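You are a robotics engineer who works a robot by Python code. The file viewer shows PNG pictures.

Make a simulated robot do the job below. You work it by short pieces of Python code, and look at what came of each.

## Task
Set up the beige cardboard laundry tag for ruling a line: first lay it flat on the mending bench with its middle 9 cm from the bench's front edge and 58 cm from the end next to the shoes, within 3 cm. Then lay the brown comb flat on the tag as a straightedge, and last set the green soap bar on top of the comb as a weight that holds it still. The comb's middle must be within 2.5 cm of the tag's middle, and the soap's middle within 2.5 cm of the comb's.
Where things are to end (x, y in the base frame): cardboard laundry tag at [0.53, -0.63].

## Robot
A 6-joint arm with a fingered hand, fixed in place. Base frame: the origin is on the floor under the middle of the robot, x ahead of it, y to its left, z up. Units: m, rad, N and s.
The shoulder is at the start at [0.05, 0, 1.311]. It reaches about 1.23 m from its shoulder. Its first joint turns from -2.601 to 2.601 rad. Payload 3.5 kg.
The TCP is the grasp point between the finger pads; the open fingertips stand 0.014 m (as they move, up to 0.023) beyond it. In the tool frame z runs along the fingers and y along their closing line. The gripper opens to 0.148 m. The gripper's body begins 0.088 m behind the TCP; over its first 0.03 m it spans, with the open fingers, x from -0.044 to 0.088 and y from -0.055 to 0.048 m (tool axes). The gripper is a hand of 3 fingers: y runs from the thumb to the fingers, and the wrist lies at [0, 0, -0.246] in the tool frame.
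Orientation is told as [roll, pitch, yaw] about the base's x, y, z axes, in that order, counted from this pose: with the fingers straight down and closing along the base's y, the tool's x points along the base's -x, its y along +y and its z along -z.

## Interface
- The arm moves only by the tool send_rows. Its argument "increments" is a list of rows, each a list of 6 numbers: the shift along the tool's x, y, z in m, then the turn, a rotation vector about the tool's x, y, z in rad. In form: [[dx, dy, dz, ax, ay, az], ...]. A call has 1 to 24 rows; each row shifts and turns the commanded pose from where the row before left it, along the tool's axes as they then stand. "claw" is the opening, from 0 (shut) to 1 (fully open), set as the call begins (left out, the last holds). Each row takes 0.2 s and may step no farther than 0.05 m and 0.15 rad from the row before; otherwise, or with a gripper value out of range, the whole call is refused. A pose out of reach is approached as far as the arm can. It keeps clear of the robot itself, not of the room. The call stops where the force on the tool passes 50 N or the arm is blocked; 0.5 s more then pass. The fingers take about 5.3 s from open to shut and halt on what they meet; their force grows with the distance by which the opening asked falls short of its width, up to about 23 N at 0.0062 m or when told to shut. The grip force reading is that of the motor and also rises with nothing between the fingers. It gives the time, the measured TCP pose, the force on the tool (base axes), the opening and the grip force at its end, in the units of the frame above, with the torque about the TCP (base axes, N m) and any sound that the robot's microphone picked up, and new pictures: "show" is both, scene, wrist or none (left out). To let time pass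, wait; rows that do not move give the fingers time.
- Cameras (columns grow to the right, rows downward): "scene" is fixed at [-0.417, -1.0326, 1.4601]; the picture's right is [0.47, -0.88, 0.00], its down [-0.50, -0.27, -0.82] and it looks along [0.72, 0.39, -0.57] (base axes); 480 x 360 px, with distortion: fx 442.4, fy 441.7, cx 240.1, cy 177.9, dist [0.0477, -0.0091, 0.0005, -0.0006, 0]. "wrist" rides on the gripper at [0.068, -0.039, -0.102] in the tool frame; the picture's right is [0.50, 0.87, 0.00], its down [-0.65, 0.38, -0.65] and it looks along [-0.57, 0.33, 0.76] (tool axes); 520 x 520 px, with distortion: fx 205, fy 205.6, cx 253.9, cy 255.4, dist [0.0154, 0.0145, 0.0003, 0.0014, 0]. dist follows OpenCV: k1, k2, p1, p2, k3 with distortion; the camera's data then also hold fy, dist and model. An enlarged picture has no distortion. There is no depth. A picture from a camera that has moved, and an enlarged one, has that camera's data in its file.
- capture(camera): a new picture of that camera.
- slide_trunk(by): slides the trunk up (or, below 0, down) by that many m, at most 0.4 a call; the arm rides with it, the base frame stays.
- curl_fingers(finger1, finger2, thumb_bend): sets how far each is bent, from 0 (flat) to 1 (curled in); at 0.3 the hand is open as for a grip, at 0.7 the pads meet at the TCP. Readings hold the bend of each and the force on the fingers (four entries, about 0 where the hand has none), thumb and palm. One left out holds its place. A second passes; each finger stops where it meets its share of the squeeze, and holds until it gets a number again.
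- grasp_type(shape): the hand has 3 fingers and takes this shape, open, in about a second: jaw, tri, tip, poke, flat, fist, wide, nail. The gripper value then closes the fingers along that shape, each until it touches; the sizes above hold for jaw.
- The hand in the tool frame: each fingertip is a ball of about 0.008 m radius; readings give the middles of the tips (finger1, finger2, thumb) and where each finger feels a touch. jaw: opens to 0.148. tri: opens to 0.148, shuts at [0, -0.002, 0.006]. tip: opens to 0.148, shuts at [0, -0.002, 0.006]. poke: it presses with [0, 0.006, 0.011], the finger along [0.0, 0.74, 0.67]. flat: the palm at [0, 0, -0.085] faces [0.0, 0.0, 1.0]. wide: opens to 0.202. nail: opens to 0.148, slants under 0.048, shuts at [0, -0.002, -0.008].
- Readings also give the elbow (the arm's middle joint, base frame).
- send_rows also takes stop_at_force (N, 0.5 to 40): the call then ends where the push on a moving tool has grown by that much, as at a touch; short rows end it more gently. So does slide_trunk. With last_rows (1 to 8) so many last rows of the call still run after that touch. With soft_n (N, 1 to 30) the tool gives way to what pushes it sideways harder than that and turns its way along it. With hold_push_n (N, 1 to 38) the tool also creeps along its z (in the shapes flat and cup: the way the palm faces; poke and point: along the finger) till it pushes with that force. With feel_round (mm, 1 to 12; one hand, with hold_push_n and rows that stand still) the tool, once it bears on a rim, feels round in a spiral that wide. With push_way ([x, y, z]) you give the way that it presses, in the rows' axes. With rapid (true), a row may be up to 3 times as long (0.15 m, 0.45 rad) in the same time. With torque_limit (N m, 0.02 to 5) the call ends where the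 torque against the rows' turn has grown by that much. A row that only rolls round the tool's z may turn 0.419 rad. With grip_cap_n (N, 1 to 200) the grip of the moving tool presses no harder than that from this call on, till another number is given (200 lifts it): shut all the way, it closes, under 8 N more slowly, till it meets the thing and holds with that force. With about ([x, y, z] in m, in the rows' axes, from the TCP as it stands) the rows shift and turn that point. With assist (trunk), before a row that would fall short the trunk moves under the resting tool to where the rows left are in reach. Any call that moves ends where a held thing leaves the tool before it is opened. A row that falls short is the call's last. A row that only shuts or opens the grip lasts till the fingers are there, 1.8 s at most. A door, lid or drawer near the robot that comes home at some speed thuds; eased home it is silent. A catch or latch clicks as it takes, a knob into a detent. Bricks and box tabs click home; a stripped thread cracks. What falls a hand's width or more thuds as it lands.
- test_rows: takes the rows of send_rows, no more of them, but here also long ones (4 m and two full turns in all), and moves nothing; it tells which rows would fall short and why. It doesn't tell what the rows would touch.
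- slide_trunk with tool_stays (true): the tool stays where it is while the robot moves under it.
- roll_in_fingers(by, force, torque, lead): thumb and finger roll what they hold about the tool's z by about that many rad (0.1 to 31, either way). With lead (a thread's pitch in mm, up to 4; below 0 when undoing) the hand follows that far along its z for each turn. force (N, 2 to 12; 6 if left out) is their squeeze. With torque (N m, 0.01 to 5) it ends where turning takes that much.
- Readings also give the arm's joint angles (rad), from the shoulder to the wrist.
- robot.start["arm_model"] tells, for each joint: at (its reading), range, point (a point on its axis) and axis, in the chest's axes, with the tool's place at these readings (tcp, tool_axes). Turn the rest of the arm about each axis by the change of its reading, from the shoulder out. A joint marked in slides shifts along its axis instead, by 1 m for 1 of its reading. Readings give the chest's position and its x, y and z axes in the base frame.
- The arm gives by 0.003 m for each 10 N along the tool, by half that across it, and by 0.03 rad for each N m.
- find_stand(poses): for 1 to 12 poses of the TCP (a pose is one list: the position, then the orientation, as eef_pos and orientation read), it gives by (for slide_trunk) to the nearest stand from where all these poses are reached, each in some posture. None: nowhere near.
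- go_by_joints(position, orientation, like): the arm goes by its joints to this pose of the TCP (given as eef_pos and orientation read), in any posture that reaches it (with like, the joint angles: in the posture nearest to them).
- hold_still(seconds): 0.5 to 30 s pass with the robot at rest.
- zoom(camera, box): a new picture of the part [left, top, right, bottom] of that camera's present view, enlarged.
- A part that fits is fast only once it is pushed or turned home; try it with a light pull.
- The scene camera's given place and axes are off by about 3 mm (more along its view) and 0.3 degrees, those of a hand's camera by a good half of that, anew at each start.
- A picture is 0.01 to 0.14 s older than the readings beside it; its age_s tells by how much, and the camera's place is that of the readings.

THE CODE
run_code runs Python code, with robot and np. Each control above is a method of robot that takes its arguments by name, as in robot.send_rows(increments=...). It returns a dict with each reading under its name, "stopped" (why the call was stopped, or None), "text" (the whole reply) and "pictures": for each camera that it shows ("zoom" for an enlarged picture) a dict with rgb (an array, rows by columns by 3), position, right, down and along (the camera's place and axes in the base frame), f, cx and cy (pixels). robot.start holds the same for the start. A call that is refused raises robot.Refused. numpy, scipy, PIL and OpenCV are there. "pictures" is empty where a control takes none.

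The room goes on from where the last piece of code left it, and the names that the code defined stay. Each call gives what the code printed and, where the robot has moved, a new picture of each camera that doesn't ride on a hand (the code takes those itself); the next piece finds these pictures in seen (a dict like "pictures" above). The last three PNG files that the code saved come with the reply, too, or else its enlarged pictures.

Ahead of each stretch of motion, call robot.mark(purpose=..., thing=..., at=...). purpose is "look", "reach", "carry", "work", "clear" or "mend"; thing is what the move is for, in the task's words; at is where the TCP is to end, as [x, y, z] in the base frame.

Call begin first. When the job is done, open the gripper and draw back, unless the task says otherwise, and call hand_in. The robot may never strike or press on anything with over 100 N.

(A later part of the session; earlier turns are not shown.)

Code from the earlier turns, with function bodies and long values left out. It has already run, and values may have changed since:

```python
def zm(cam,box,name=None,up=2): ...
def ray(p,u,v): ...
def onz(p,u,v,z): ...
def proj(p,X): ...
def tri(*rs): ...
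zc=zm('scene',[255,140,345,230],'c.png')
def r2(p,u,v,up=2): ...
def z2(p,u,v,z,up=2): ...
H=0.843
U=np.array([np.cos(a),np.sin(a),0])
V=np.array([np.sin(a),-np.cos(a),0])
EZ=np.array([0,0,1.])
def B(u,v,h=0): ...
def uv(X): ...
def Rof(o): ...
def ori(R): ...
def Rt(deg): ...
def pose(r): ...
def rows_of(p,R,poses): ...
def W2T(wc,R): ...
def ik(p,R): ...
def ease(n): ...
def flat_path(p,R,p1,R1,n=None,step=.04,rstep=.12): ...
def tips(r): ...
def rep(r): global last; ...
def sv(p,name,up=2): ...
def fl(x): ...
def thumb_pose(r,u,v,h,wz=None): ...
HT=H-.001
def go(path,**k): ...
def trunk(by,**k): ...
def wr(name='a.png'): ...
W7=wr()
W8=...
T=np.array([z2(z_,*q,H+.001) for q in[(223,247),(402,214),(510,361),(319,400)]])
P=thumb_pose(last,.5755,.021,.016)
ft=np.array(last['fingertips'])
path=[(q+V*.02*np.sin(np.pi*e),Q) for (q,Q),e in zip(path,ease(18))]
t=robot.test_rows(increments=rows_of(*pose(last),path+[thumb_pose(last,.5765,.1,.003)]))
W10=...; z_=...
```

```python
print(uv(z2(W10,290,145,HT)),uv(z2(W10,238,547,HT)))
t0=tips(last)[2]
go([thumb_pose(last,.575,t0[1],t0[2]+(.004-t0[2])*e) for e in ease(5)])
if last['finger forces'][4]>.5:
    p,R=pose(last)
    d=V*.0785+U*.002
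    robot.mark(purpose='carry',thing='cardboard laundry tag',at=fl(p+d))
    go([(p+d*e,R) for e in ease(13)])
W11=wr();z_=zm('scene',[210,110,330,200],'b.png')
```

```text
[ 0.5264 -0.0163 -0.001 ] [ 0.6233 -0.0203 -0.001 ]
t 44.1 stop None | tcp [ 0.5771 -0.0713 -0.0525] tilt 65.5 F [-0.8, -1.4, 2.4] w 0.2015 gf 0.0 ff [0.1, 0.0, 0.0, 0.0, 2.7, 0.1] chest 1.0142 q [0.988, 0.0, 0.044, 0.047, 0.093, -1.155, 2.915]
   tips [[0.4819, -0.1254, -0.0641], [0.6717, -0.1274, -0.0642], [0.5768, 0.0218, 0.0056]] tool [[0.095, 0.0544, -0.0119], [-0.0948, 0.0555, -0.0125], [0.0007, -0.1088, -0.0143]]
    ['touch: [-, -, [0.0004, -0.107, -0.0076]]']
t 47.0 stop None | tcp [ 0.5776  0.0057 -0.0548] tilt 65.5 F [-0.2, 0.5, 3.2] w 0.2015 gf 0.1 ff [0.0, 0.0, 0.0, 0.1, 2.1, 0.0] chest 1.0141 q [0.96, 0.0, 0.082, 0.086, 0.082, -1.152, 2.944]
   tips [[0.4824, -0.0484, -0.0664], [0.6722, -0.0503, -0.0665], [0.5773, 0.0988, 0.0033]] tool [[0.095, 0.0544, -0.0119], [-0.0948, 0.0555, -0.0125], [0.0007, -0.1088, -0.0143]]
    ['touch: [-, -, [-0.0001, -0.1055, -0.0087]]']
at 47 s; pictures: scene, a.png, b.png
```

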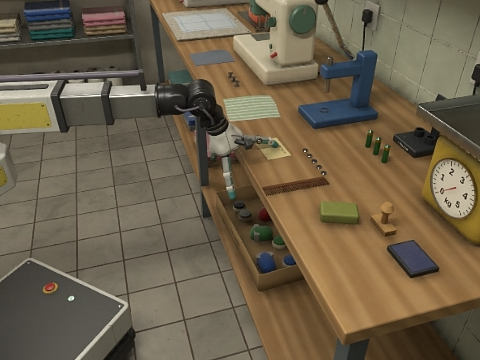

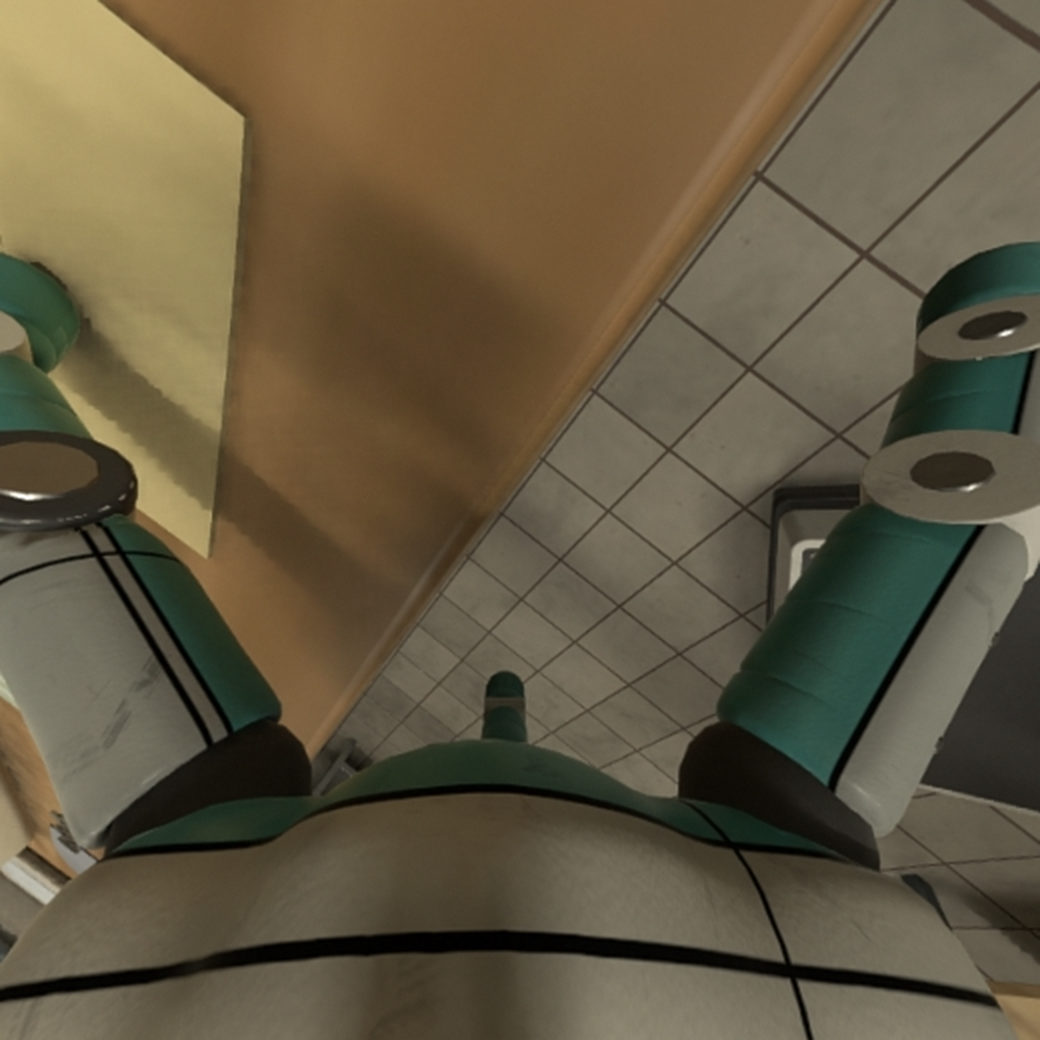

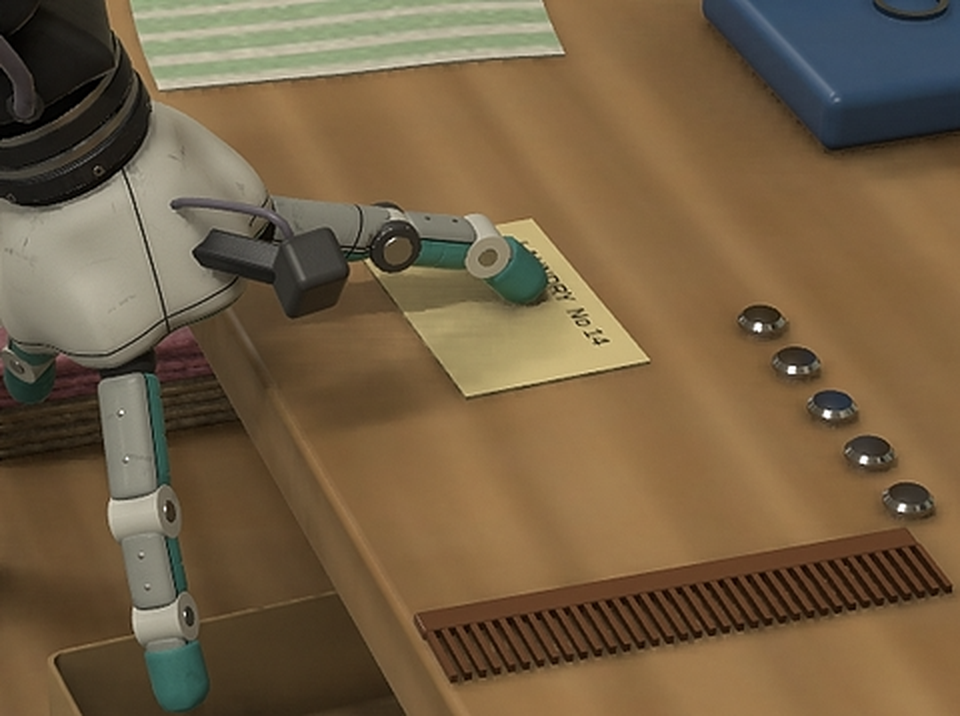

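```python
a_=z2(W11,244,118,HT);b_=z2(W11,208,558,HT);print(uv(a_),uv(b_))
T=np.array([z2(z_,*q,H+.001) for q in[(531,219),(650,361),(467,396)]]);print(uv(T),uv((T[0]+T[2])/2),(T[0]+T[2])/2)
X,e=tri(r2(W8,12,185),r2(W7,80,555));print('knob',uv(X),e)
C=np.array([z2(zc,*q,H+.0035) for q in[(178,375),(668,289),(714,349),(214,439)]]);print(uv(C),uv(C.mean(0)))
def Rd(phi):
    t=np.radians(phi);y=-np.array([np.cos(t),np.sin(t),0]);z=-EZ
    return np.stack([np.cross(y,z),y,z],1)
robot.mark(purpose='clear',thing='cardboard laundry tag',at=fl(pose(last)[0]+EZ*.13))
trunk(.13)
robot.mark(purpose='reach',thing='brown comb',at=fl(B(.394,.084,.008)))
r=robot.grasp_type(shape='nail');rep(r)
path=flat_path(*pose(last),B(.385,.084,0),Rd(44.5),n=20)
ft=np.array(last['fingertips'])
print([uv(ft@Q.T+q)[:,2].min().round(3) for q,Q in path])
t=robot.test_rows(increments=rows_of(*pose(last),path));print(t['text'])
if 'every row' in t['text']:
    go(path,claw=0.44)
W12=wr();z_=zm('scene',[230,125,350,215],'b.png')
```

```text
[ 0.5265  0.0621 -0.001 ] [ 0.6243  0.0582 -0.001 ]
[[0.6308 0.1208 0.001 ]
 [0.5305 0.1248 0.001 ]
 [0.5279 0.0595 0.001 ]] [0.5793 0.0902 0.001 ] [ 0.5304 -0.6266  0.844 ]
knob [0.7038 0.2634 0.3485] [np.float64(0.0008701035255432554), np.float64(0.000870103525543299)]
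[[0.4153 0.0026 0.0035]
 [0.4139 0.1613 0.0035]
 [0.381  0.1606 0.0035]
 [0.3825 0.0022 0.0035]] [0.3982 0.0817 0.0035]
t 49.0 stop None | tcp [0.5786 0.0068 0.0765] tilt 65.9 F [0.1, 0.9, 0.3] w 0.2011 gf 0.2 ff [0.0, 0.1, 0.0, 0.0, 0.1, 0.0] chest 1.1428 q [0.958, 0.0, 0.082, 0.086, 0.08, -1.157, 2.946]
   tips [[0.4832, -0.0472, 0.0654], [0.673, -0.0495, 0.0651], [0.5785, 0.1003, 0.1339]] tool [[0.095, 0.0544, -0.0119], [-0.0948, 0.0555, -0.0125], [0.0007, -0.1088, -0.0143]]
t 49.9 stop None | tcp [0.5784 0.0068 0.0765] tilt 65.9 F [0.8, -1.3, -0.2] w 0.1478 gf 0.0 ff [0.1, 0.1, 0.1, 0.0, 0.0, 0.0] chest 1.1428 q [0.958, 0.0, 0.082, 0.086, 0.08, -1.157, 2.946]
   tips [[0.5063, -0.0281, 0.0547], [0.6506, -0.029, 0.0555], [0.5791, 0.0837, 0.1046]] tool [[0.0719, 0.0412, 0.0056], [-0.0724, 0.0408, 0.0046], [-0.0002, -0.0817, 0.0057]]
[np.float64(0.055), np.float64(0.054), np.float64(0.053), np.float64(0.052), np.float64(0.05), np.float64(0.048), np.float64(0.046), np.float64(0.044), np.float64(0.043), np.float64(0.042), np.float64(0.042), np.float64(0.042), np.float64(0.043), np.float64(0.044), np.float64(0.046), np.float64(0.047), np.float64(0.049), np.float64(0.05), np.float64(0.05), np.float64(0.049)]
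every row is in reach
fingertips at the last pose, as now bent (base frame): [[0.409, -0.84, 0.891], [0.308, -0.737, 0.892], [0.447, -0.702, 0.892]]
t 54.4 stop None | tcp [0.3835 0.0836 0.0553] tilt 89.8 F [-0.7, -0.1, 0.4] w 0.064 gf 0.1 ff [0.0, 0.0, 0.0, 0.1, 0.0, 0.0] chest 1.1428 q [1.154, 0.0, 0.194, 0.197, 0.002, -1.567, 1.215]
   tips [[0.3629, 0.1187, 0.0537], [0.3632, 0.048, 0.0535], [0.4231, 0.0839, 0.0525]] tool [[0.0353, 0.0203, 0.0017], [-0.0354, 0.0207, 0.0016], [-0.0001, -0.0396, 0.0028]]
at 54 s; pictures: scene, a.png, b.png
```

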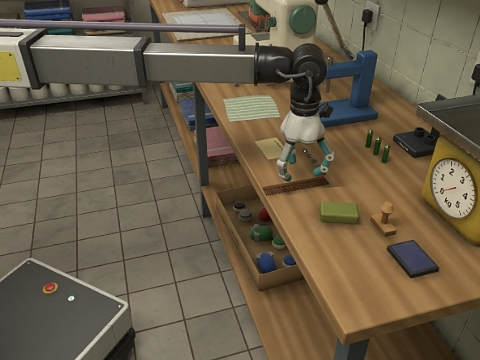

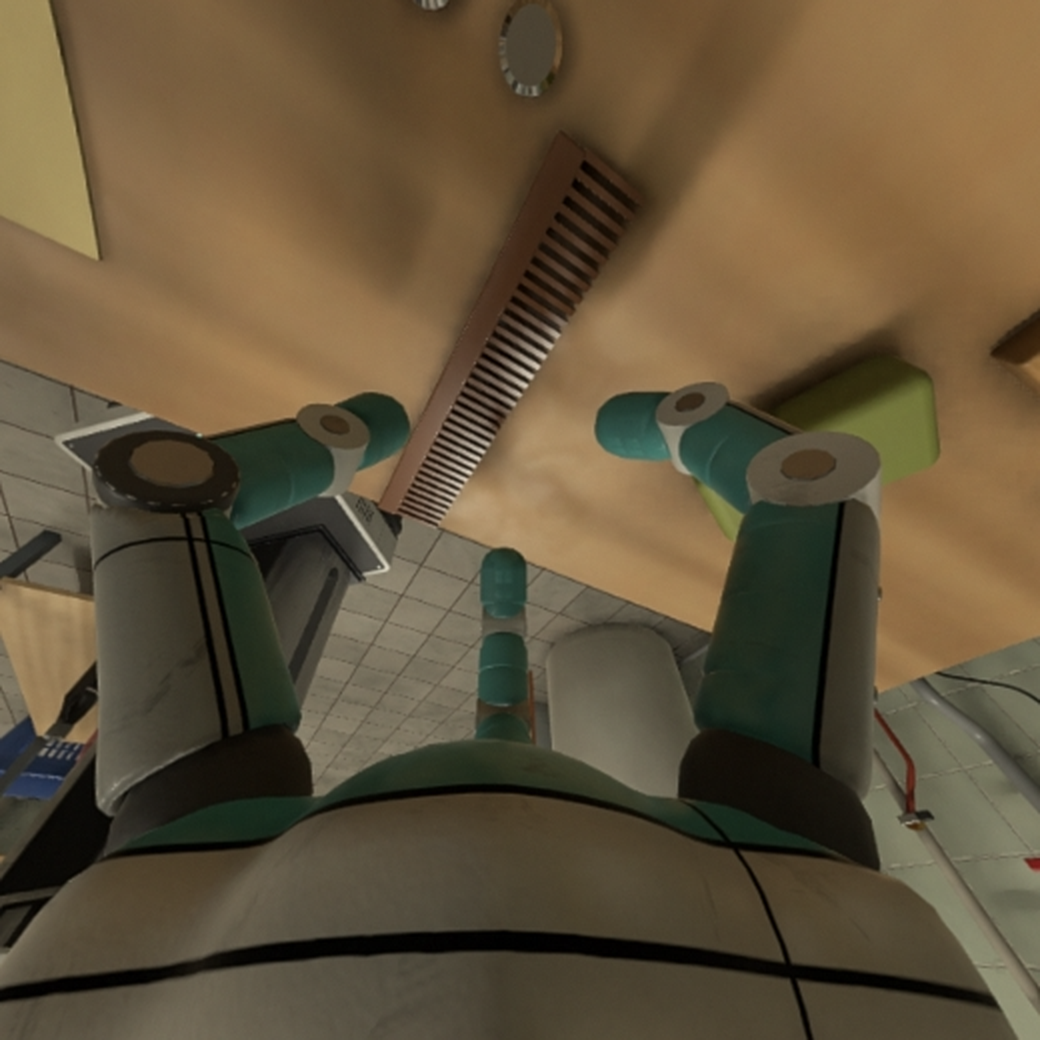

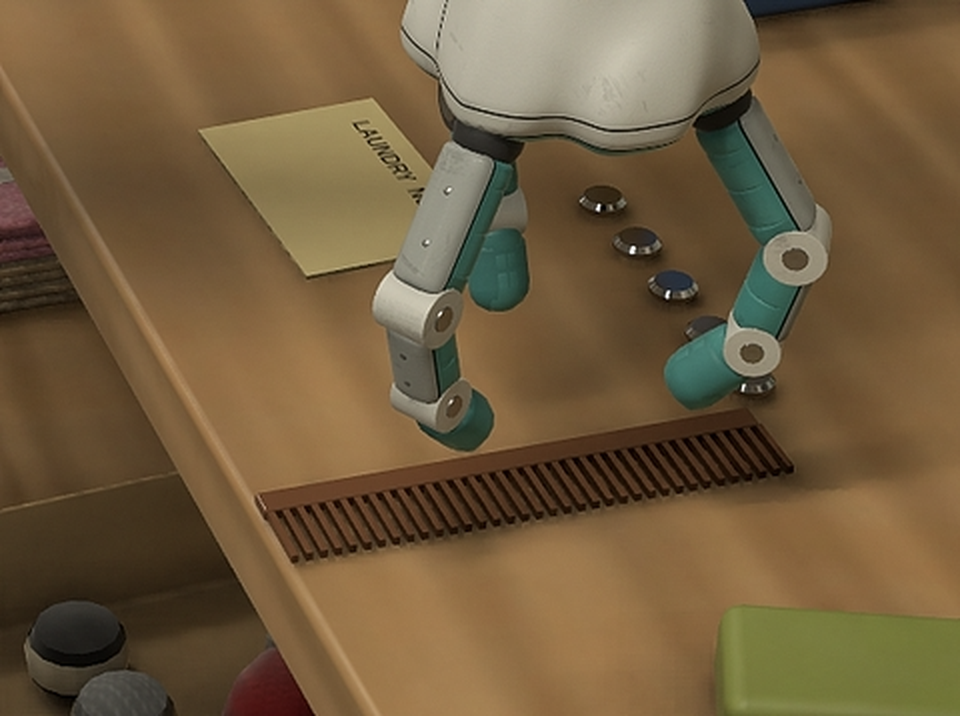

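```python
zw=zm('wrist',[150,50,370,280],'a.png')
for h in(.001,.003):
    Cw=np.array([z2(W12,*q,H+h) for q in[(379,507),(561,130),(641,204),(437,526)]]);print(uv(Cw),uv(Cw.mean(0)))
print(uv(z2(W12,99,260,HT)))
zs2=zm('wrist',[330,150,490,290],'b.png')
zc2=zm('scene',[255,170,315,215],'c.png')
```

```text
[[0.4142 0.0078 0.001 ]
 [0.4121 0.1633 0.001 ]
 [0.3821 0.1619 0.001 ]
 [0.3843 0.01   0.001 ]] [0.3982 0.0857 0.001 ]
[[0.4143 0.0096 0.003 ]
 [0.4123 0.1631 0.003 ]
 [0.3827 0.1618 0.003 ]
 [0.3848 0.0118 0.003 ]] [0.3985 0.0866 0.003 ]
[ 0.5239  0.0631 -0.001 ]
at 54 s; pictures: a.png, b.png, c.png
```

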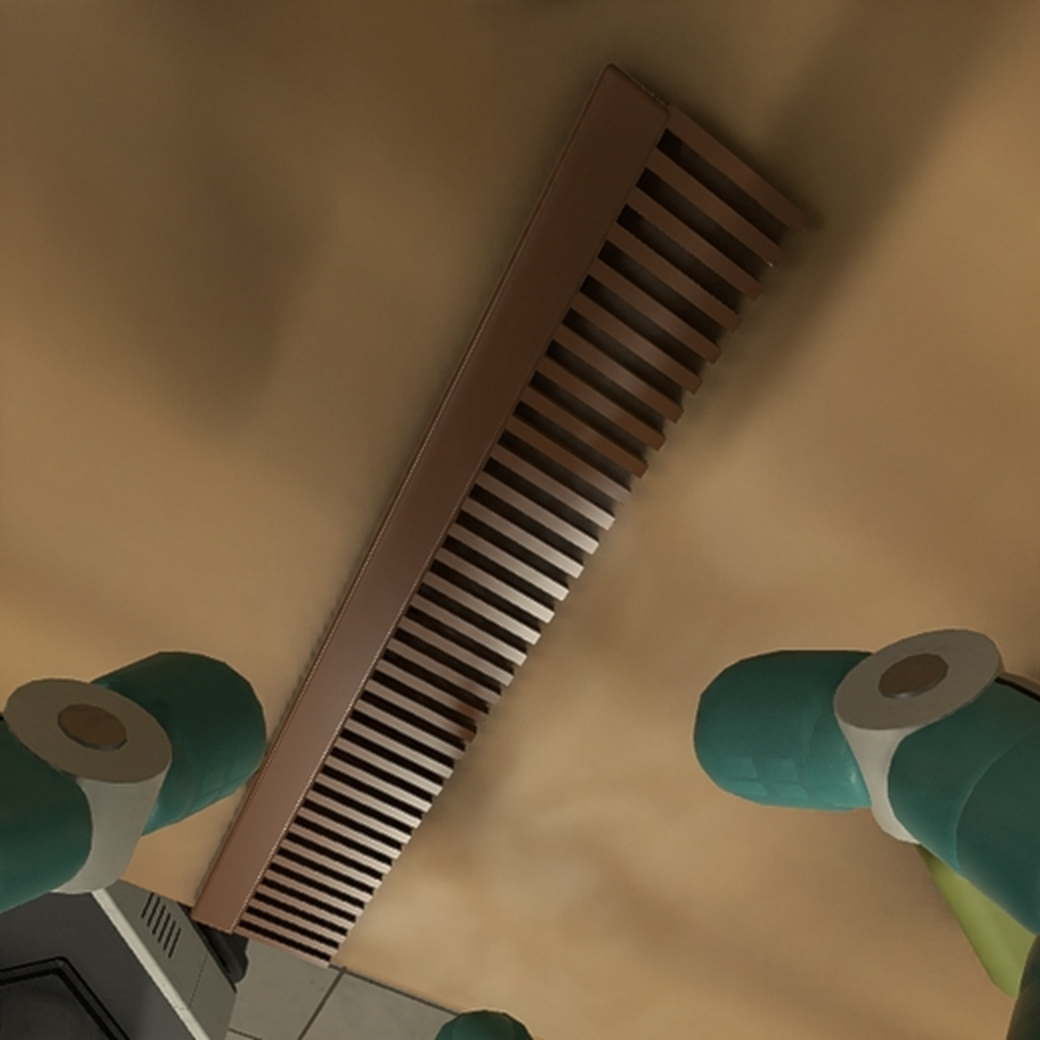

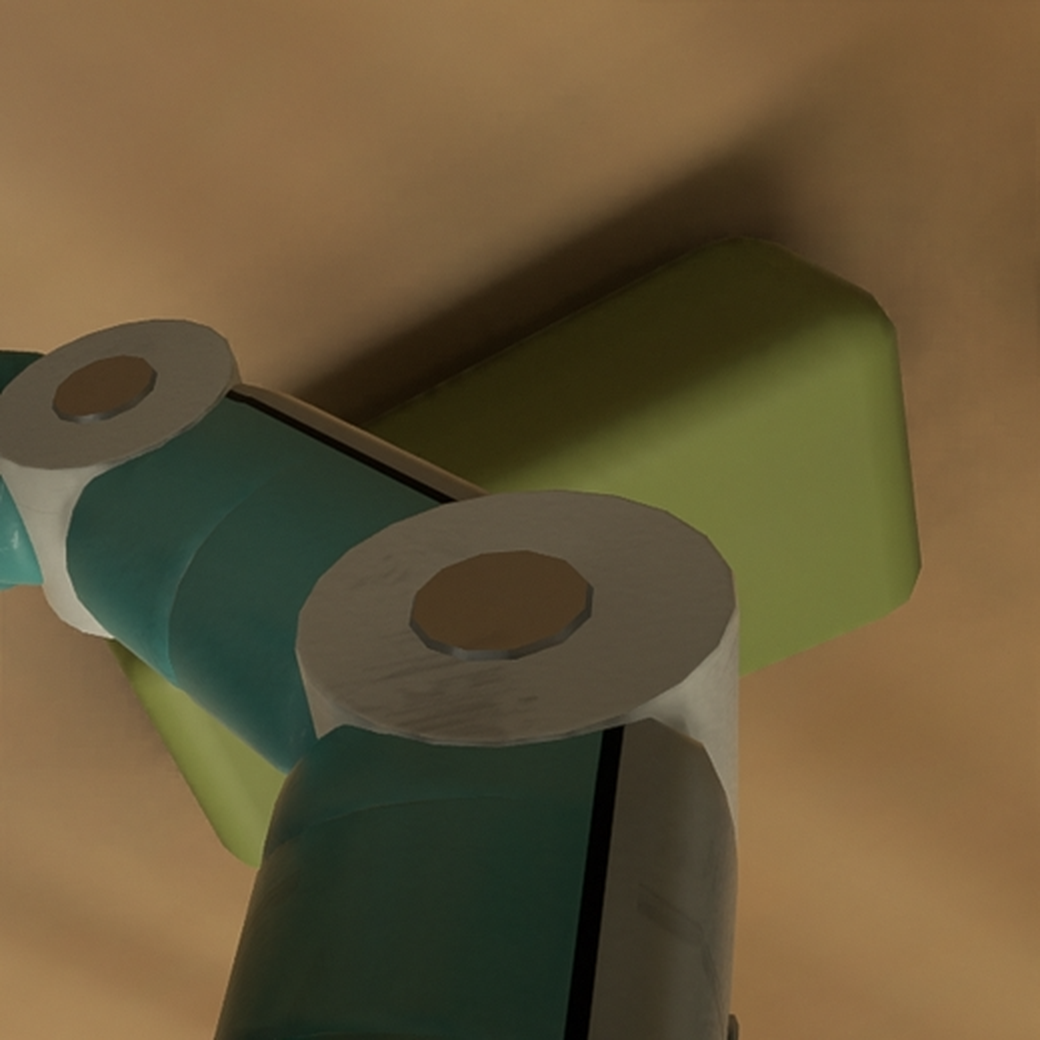

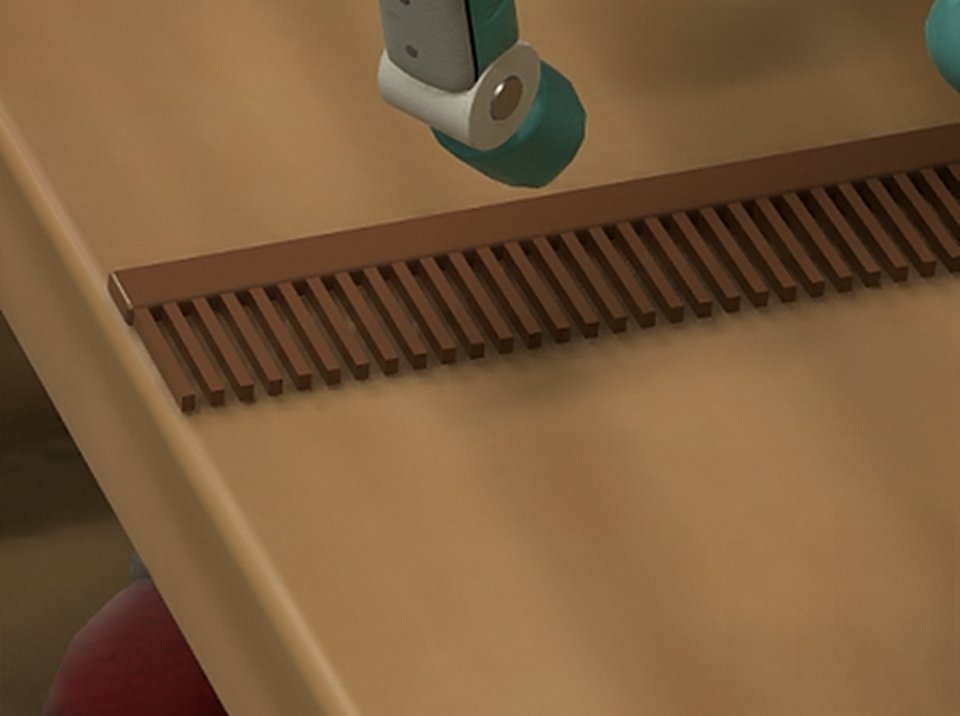

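```python
go(flat_path(*pose(last),B(.3895,.085,0),Rd(44.3),n=3),claw=.41)
trunk(-.042)
trunk(-.016,stop_at_force=4)
W13=wr();z_=zm('scene',[255,150,335,210],'b.png');zw=zm('wrist',[170,150,340,320],'c.png')
```

```text
t 55.3 stop None | tcp [0.3898 0.0852 0.0541] tilt 89.6 F [0.8, -0.3, -0.3] w 0.0602 gf 0.1 ff [0.0, 0.1, 0.1, 0.1, 0.1, 0.0] chest 1.1428 q [1.145, 0.0, 0.194, 0.197, 0.0, -1.578, 1.222]
   tips [[0.3711, 0.1176, 0.0553], [0.3714, 0.0523, 0.0552], [0.4277, 0.0856, 0.0549]] tool [[0.0326, 0.0184, -0.0015], [-0.0327, 0.0187, -0.001], [0.0, -0.0379, -0.0007]]
t 56.4 stop None | tcp [0.3907 0.085  0.0126] tilt 89.6 F [-0.6, -0.1, 0.1] w 0.0597 gf 0.1 ff [0.1, 0.1, 0.0, 0.0, 0.0, 0.0] chest 1.1028 q [1.145, 0.0, 0.194, 0.197, 0.0, -1.576, 1.222]
   tips [[0.372, 0.1174, 0.0138], [0.3723, 0.0521, 0.0137], [0.4286, 0.0853, 0.0134]] tool [[0.0326, 0.0184, -0.0015], [-0.0327, 0.0187, -0.001], [0.0, -0.0379, -0.0007]]
t 57.8 stop the force on the tool changed by as much as was asked; the commanded pose is now the measured one | tcp [0.391  0.0844 0.005 ] tilt 89.6 F [0.8, -0.8, 6.6] w 0.0603 gf 0.0 ff [2.1, 1.1, 0.0, 0.0, 3.4, 0.0] chest 1.0932 q [1.147, 0.0, 0.194, 0.197, 0.003, -1.576, 1.222]
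   tips [[0.3722, 0.1168, 0.0063], [0.3726, 0.0515, 0.006], [0.4289, 0.0848, 0.0059]] tool [[0.0326, 0.0184, -0.0015], [-0.0327, 0.0187, -0.001], [0.0, -0.0379, -0.0007]]
    ['touch: [[0.0319, 0.0184, 0.0083], [-0.0316, 0.0202, 0.009], [0.0012, -0.0383, 0.0085]]']
at 58 s; pictures: scene, a.png, b.png, c.png
```

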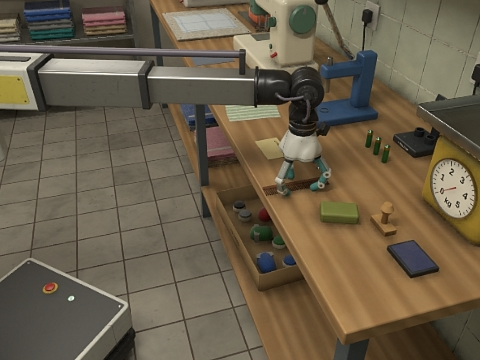

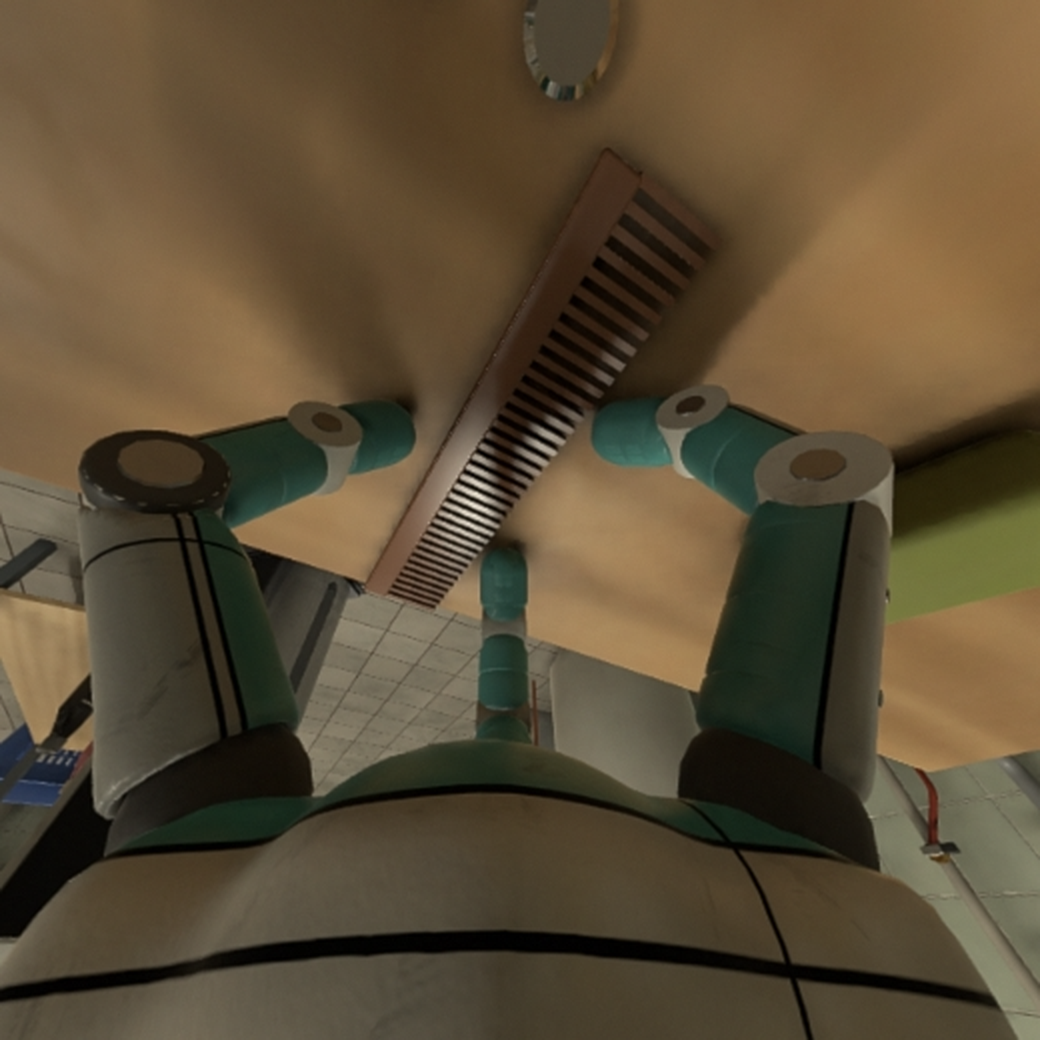

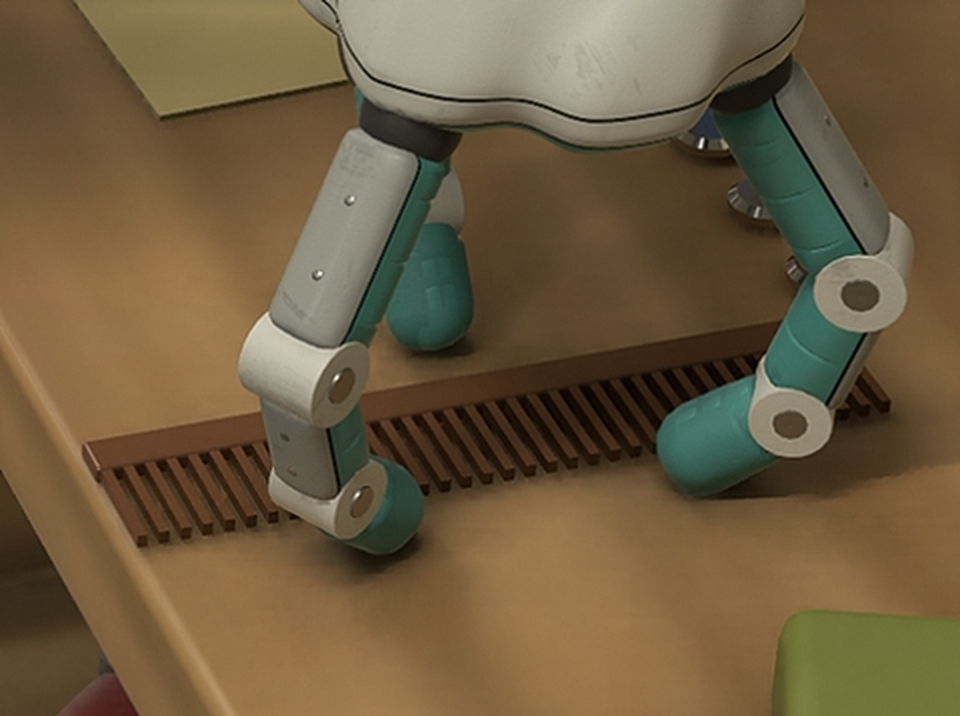

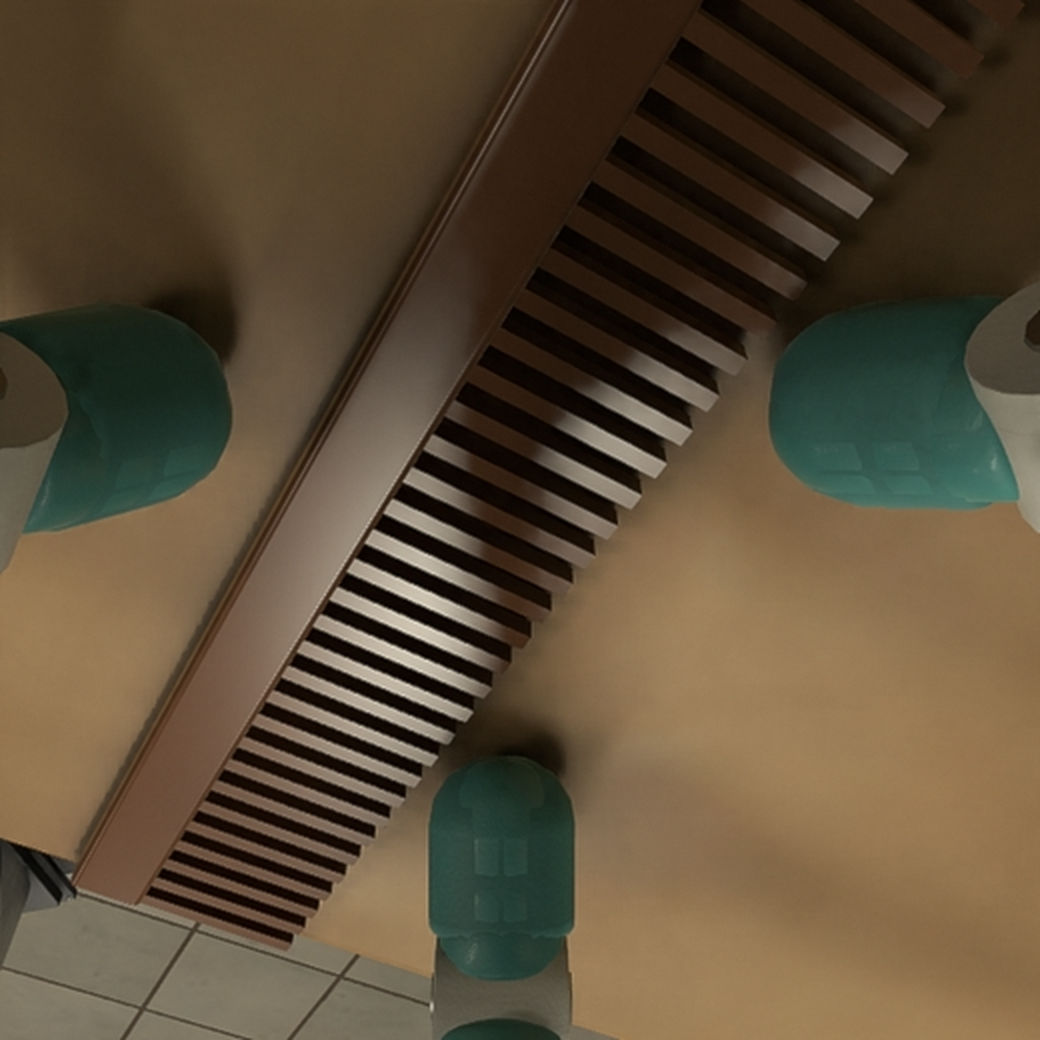

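```python
r=go([pose(last)],claw=0,grip_cap_n=5,hold_push_n=4);print(r['text'])
W14=wr();z_=zm('scene',[255,150,335,210],'b.png');zw=zm('wrist',[170,150,340,320],'c.png')
```

```text
t 60.7 stop None | tcp [0.3909 0.0844 0.0046] tilt 89.6 F [0.2, 0.8, -0.5] w 0.0 gf 3.3 ff [0.0, 0.0, 0.0, 0.0, 0.1, 0.1] chest 1.0932 q [1.145, 0.0, 0.194, 0.197, 0.0, -1.576, 1.222]
   tips [[0.3862, 0.0904, 0.0112], [0.3877, 0.0783, 0.0107], [0.3986, 0.0848, 0.0118]] tool [[0.006, 0.0046, -0.0066], [-0.0061, 0.0032, -0.0061], [0.0003, -0.0077, -0.0072]]
clock: 60.7
eef_pos: [0.3931, -0.7558, 0.8476]
orientation: [-0.003, -0.006, 2.347]
contact_force: [0.2, 0.8, -0.5]
ft_torque: [0.01, -0.01, -0.03]
grip_width: 0.0
grip_force: 3.3
shape: nail
bend: [0.74, 0.74, 0.64]
finger forces: [0.0, 0.0, 0.0, 0.0, 0.1, 0.1]
fingertips: [[0.006, 0.0046, -0.0066], [-0.0061, 0.0032, -0.0061], [0.0003, -0.0077, -0.0072]]
joint angles: [1.145, 0.0, 0.194, 0.197, 0.0, -1.576, 1.222]
elbow: [0.3515, -0.6654, 1.094]
joints allow a turn about the tool's z of: [1.745, -4.189]
trunk travel left (down, up): [-0.609, 0.361]
chest position: [-0.0001, -0.0014, 1.0932]
chest axes: [[1.0, 0.0, 0.0], [0.0, 1.0, 0.0001], [0.0, -0.0001, 1.0]]
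at 61 s; pictures: scene, a.png, b.png, c.png
```

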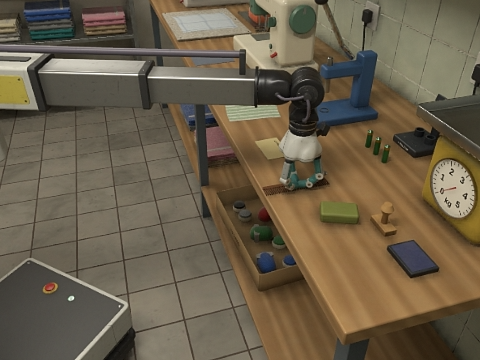

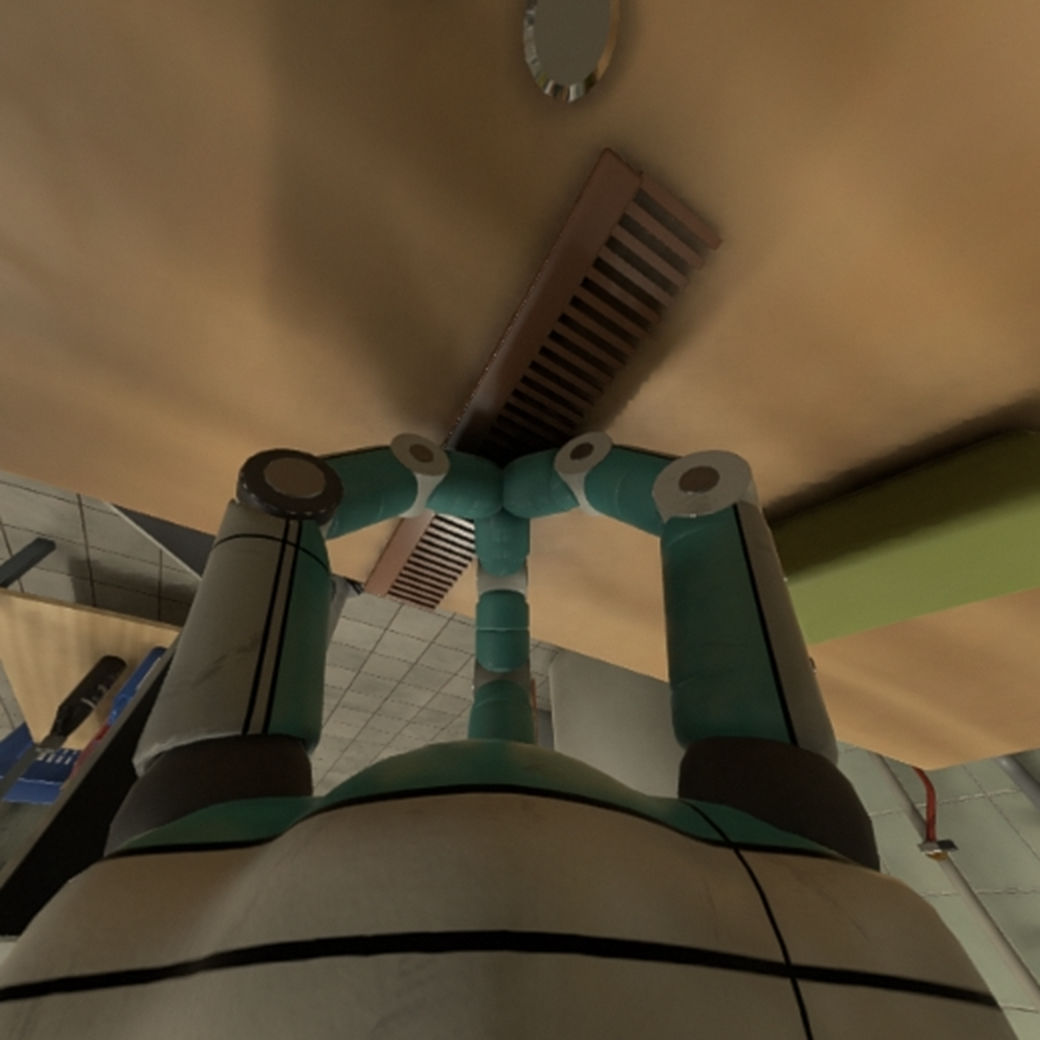

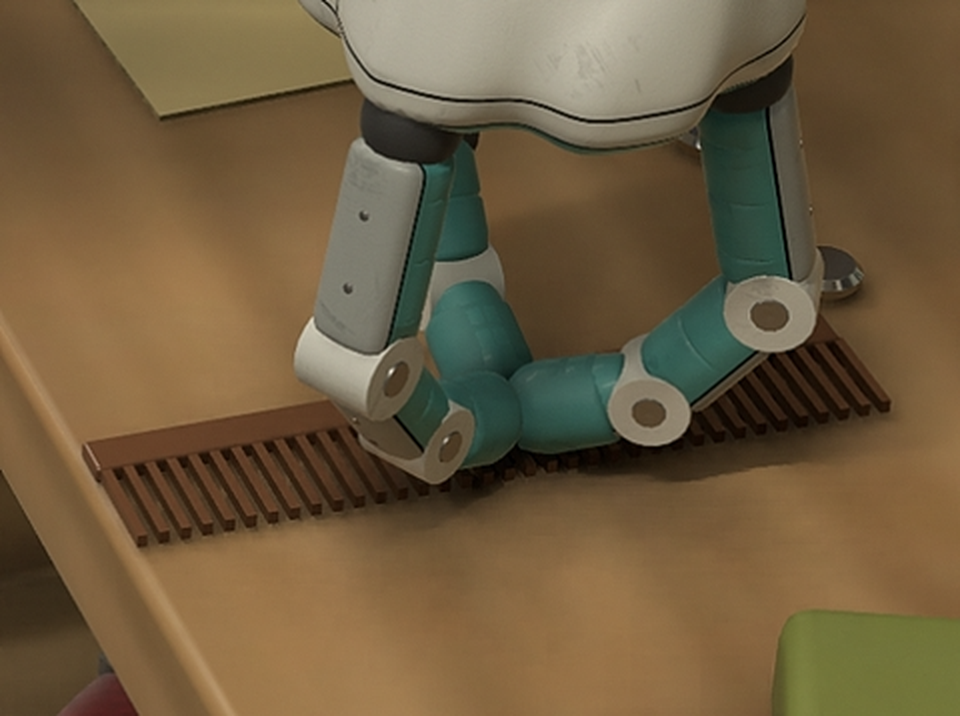

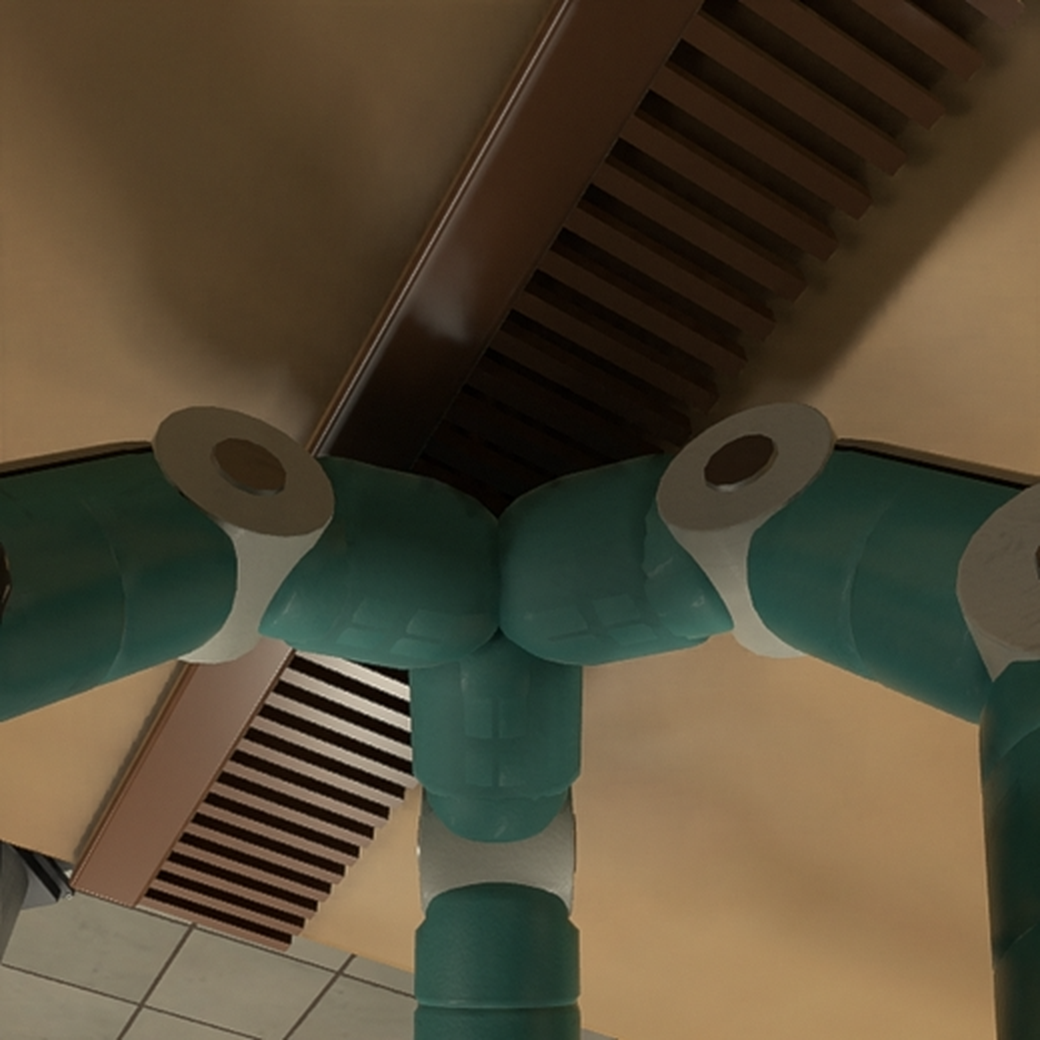

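```python
for h in(-.001,.001):
    print([uv(z2(zw,*q,H+h)).round(4).tolist() for q in[(556,5),(322,440),(75,890),(1020,15),(805,285),(292,942)]])
robot.mark(purpose='mend',thing='brown comb',at=fl(B(.390,.0844,-.002)))
r=go([pose(last)]*2,claw=0.05/0.148)
W14=wr();z_=zm('scene',[255,150,335,210],'b.png');zw=zm('wrist',[170,150,340,320],'c.png')
```

```text
[[0.4132, 0.1303, -0.001], [0.4132, 0.0843, -0.001], [0.4139, 0.0012, -0.001], [0.3807, 0.1478, -0.001], [0.3814, 0.1212, -0.001], [0.3833, 0.0049, -0.001]]
[[0.4135, 0.1307, 0.001], [0.4135, 0.0856, 0.001], [0.4142, 0.004, 0.001], [0.3816, 0.1479, 0.001], [0.3823, 0.1218, 0.001], [0.3841, 0.0076, 0.001]]
t 61.8 stop None | tcp [0.3909 0.0844 0.0046] tilt 89.6 F [-0.6, -0.6, 0.2] w 0.0495 gf 0.0 ff [0.0, 0.0, 0.0, 0.0, 0.0, 0.0] chest 1.0932 q [1.145, 0.0, 0.194, 0.197, 0.0, -1.576, 1.222]
   tips [[0.3734, 0.1139, 0.0118], [0.3753, 0.0554, 0.0118], [0.424, 0.0858, 0.0115]] tool [[0.0296, 0.0172, -0.0074], [-0.0289, 0.0158, -0.0071], [0.001, -0.0331, -0.0068]]
at 62 s; pictures: scene, a.png, b.png, c.png
```

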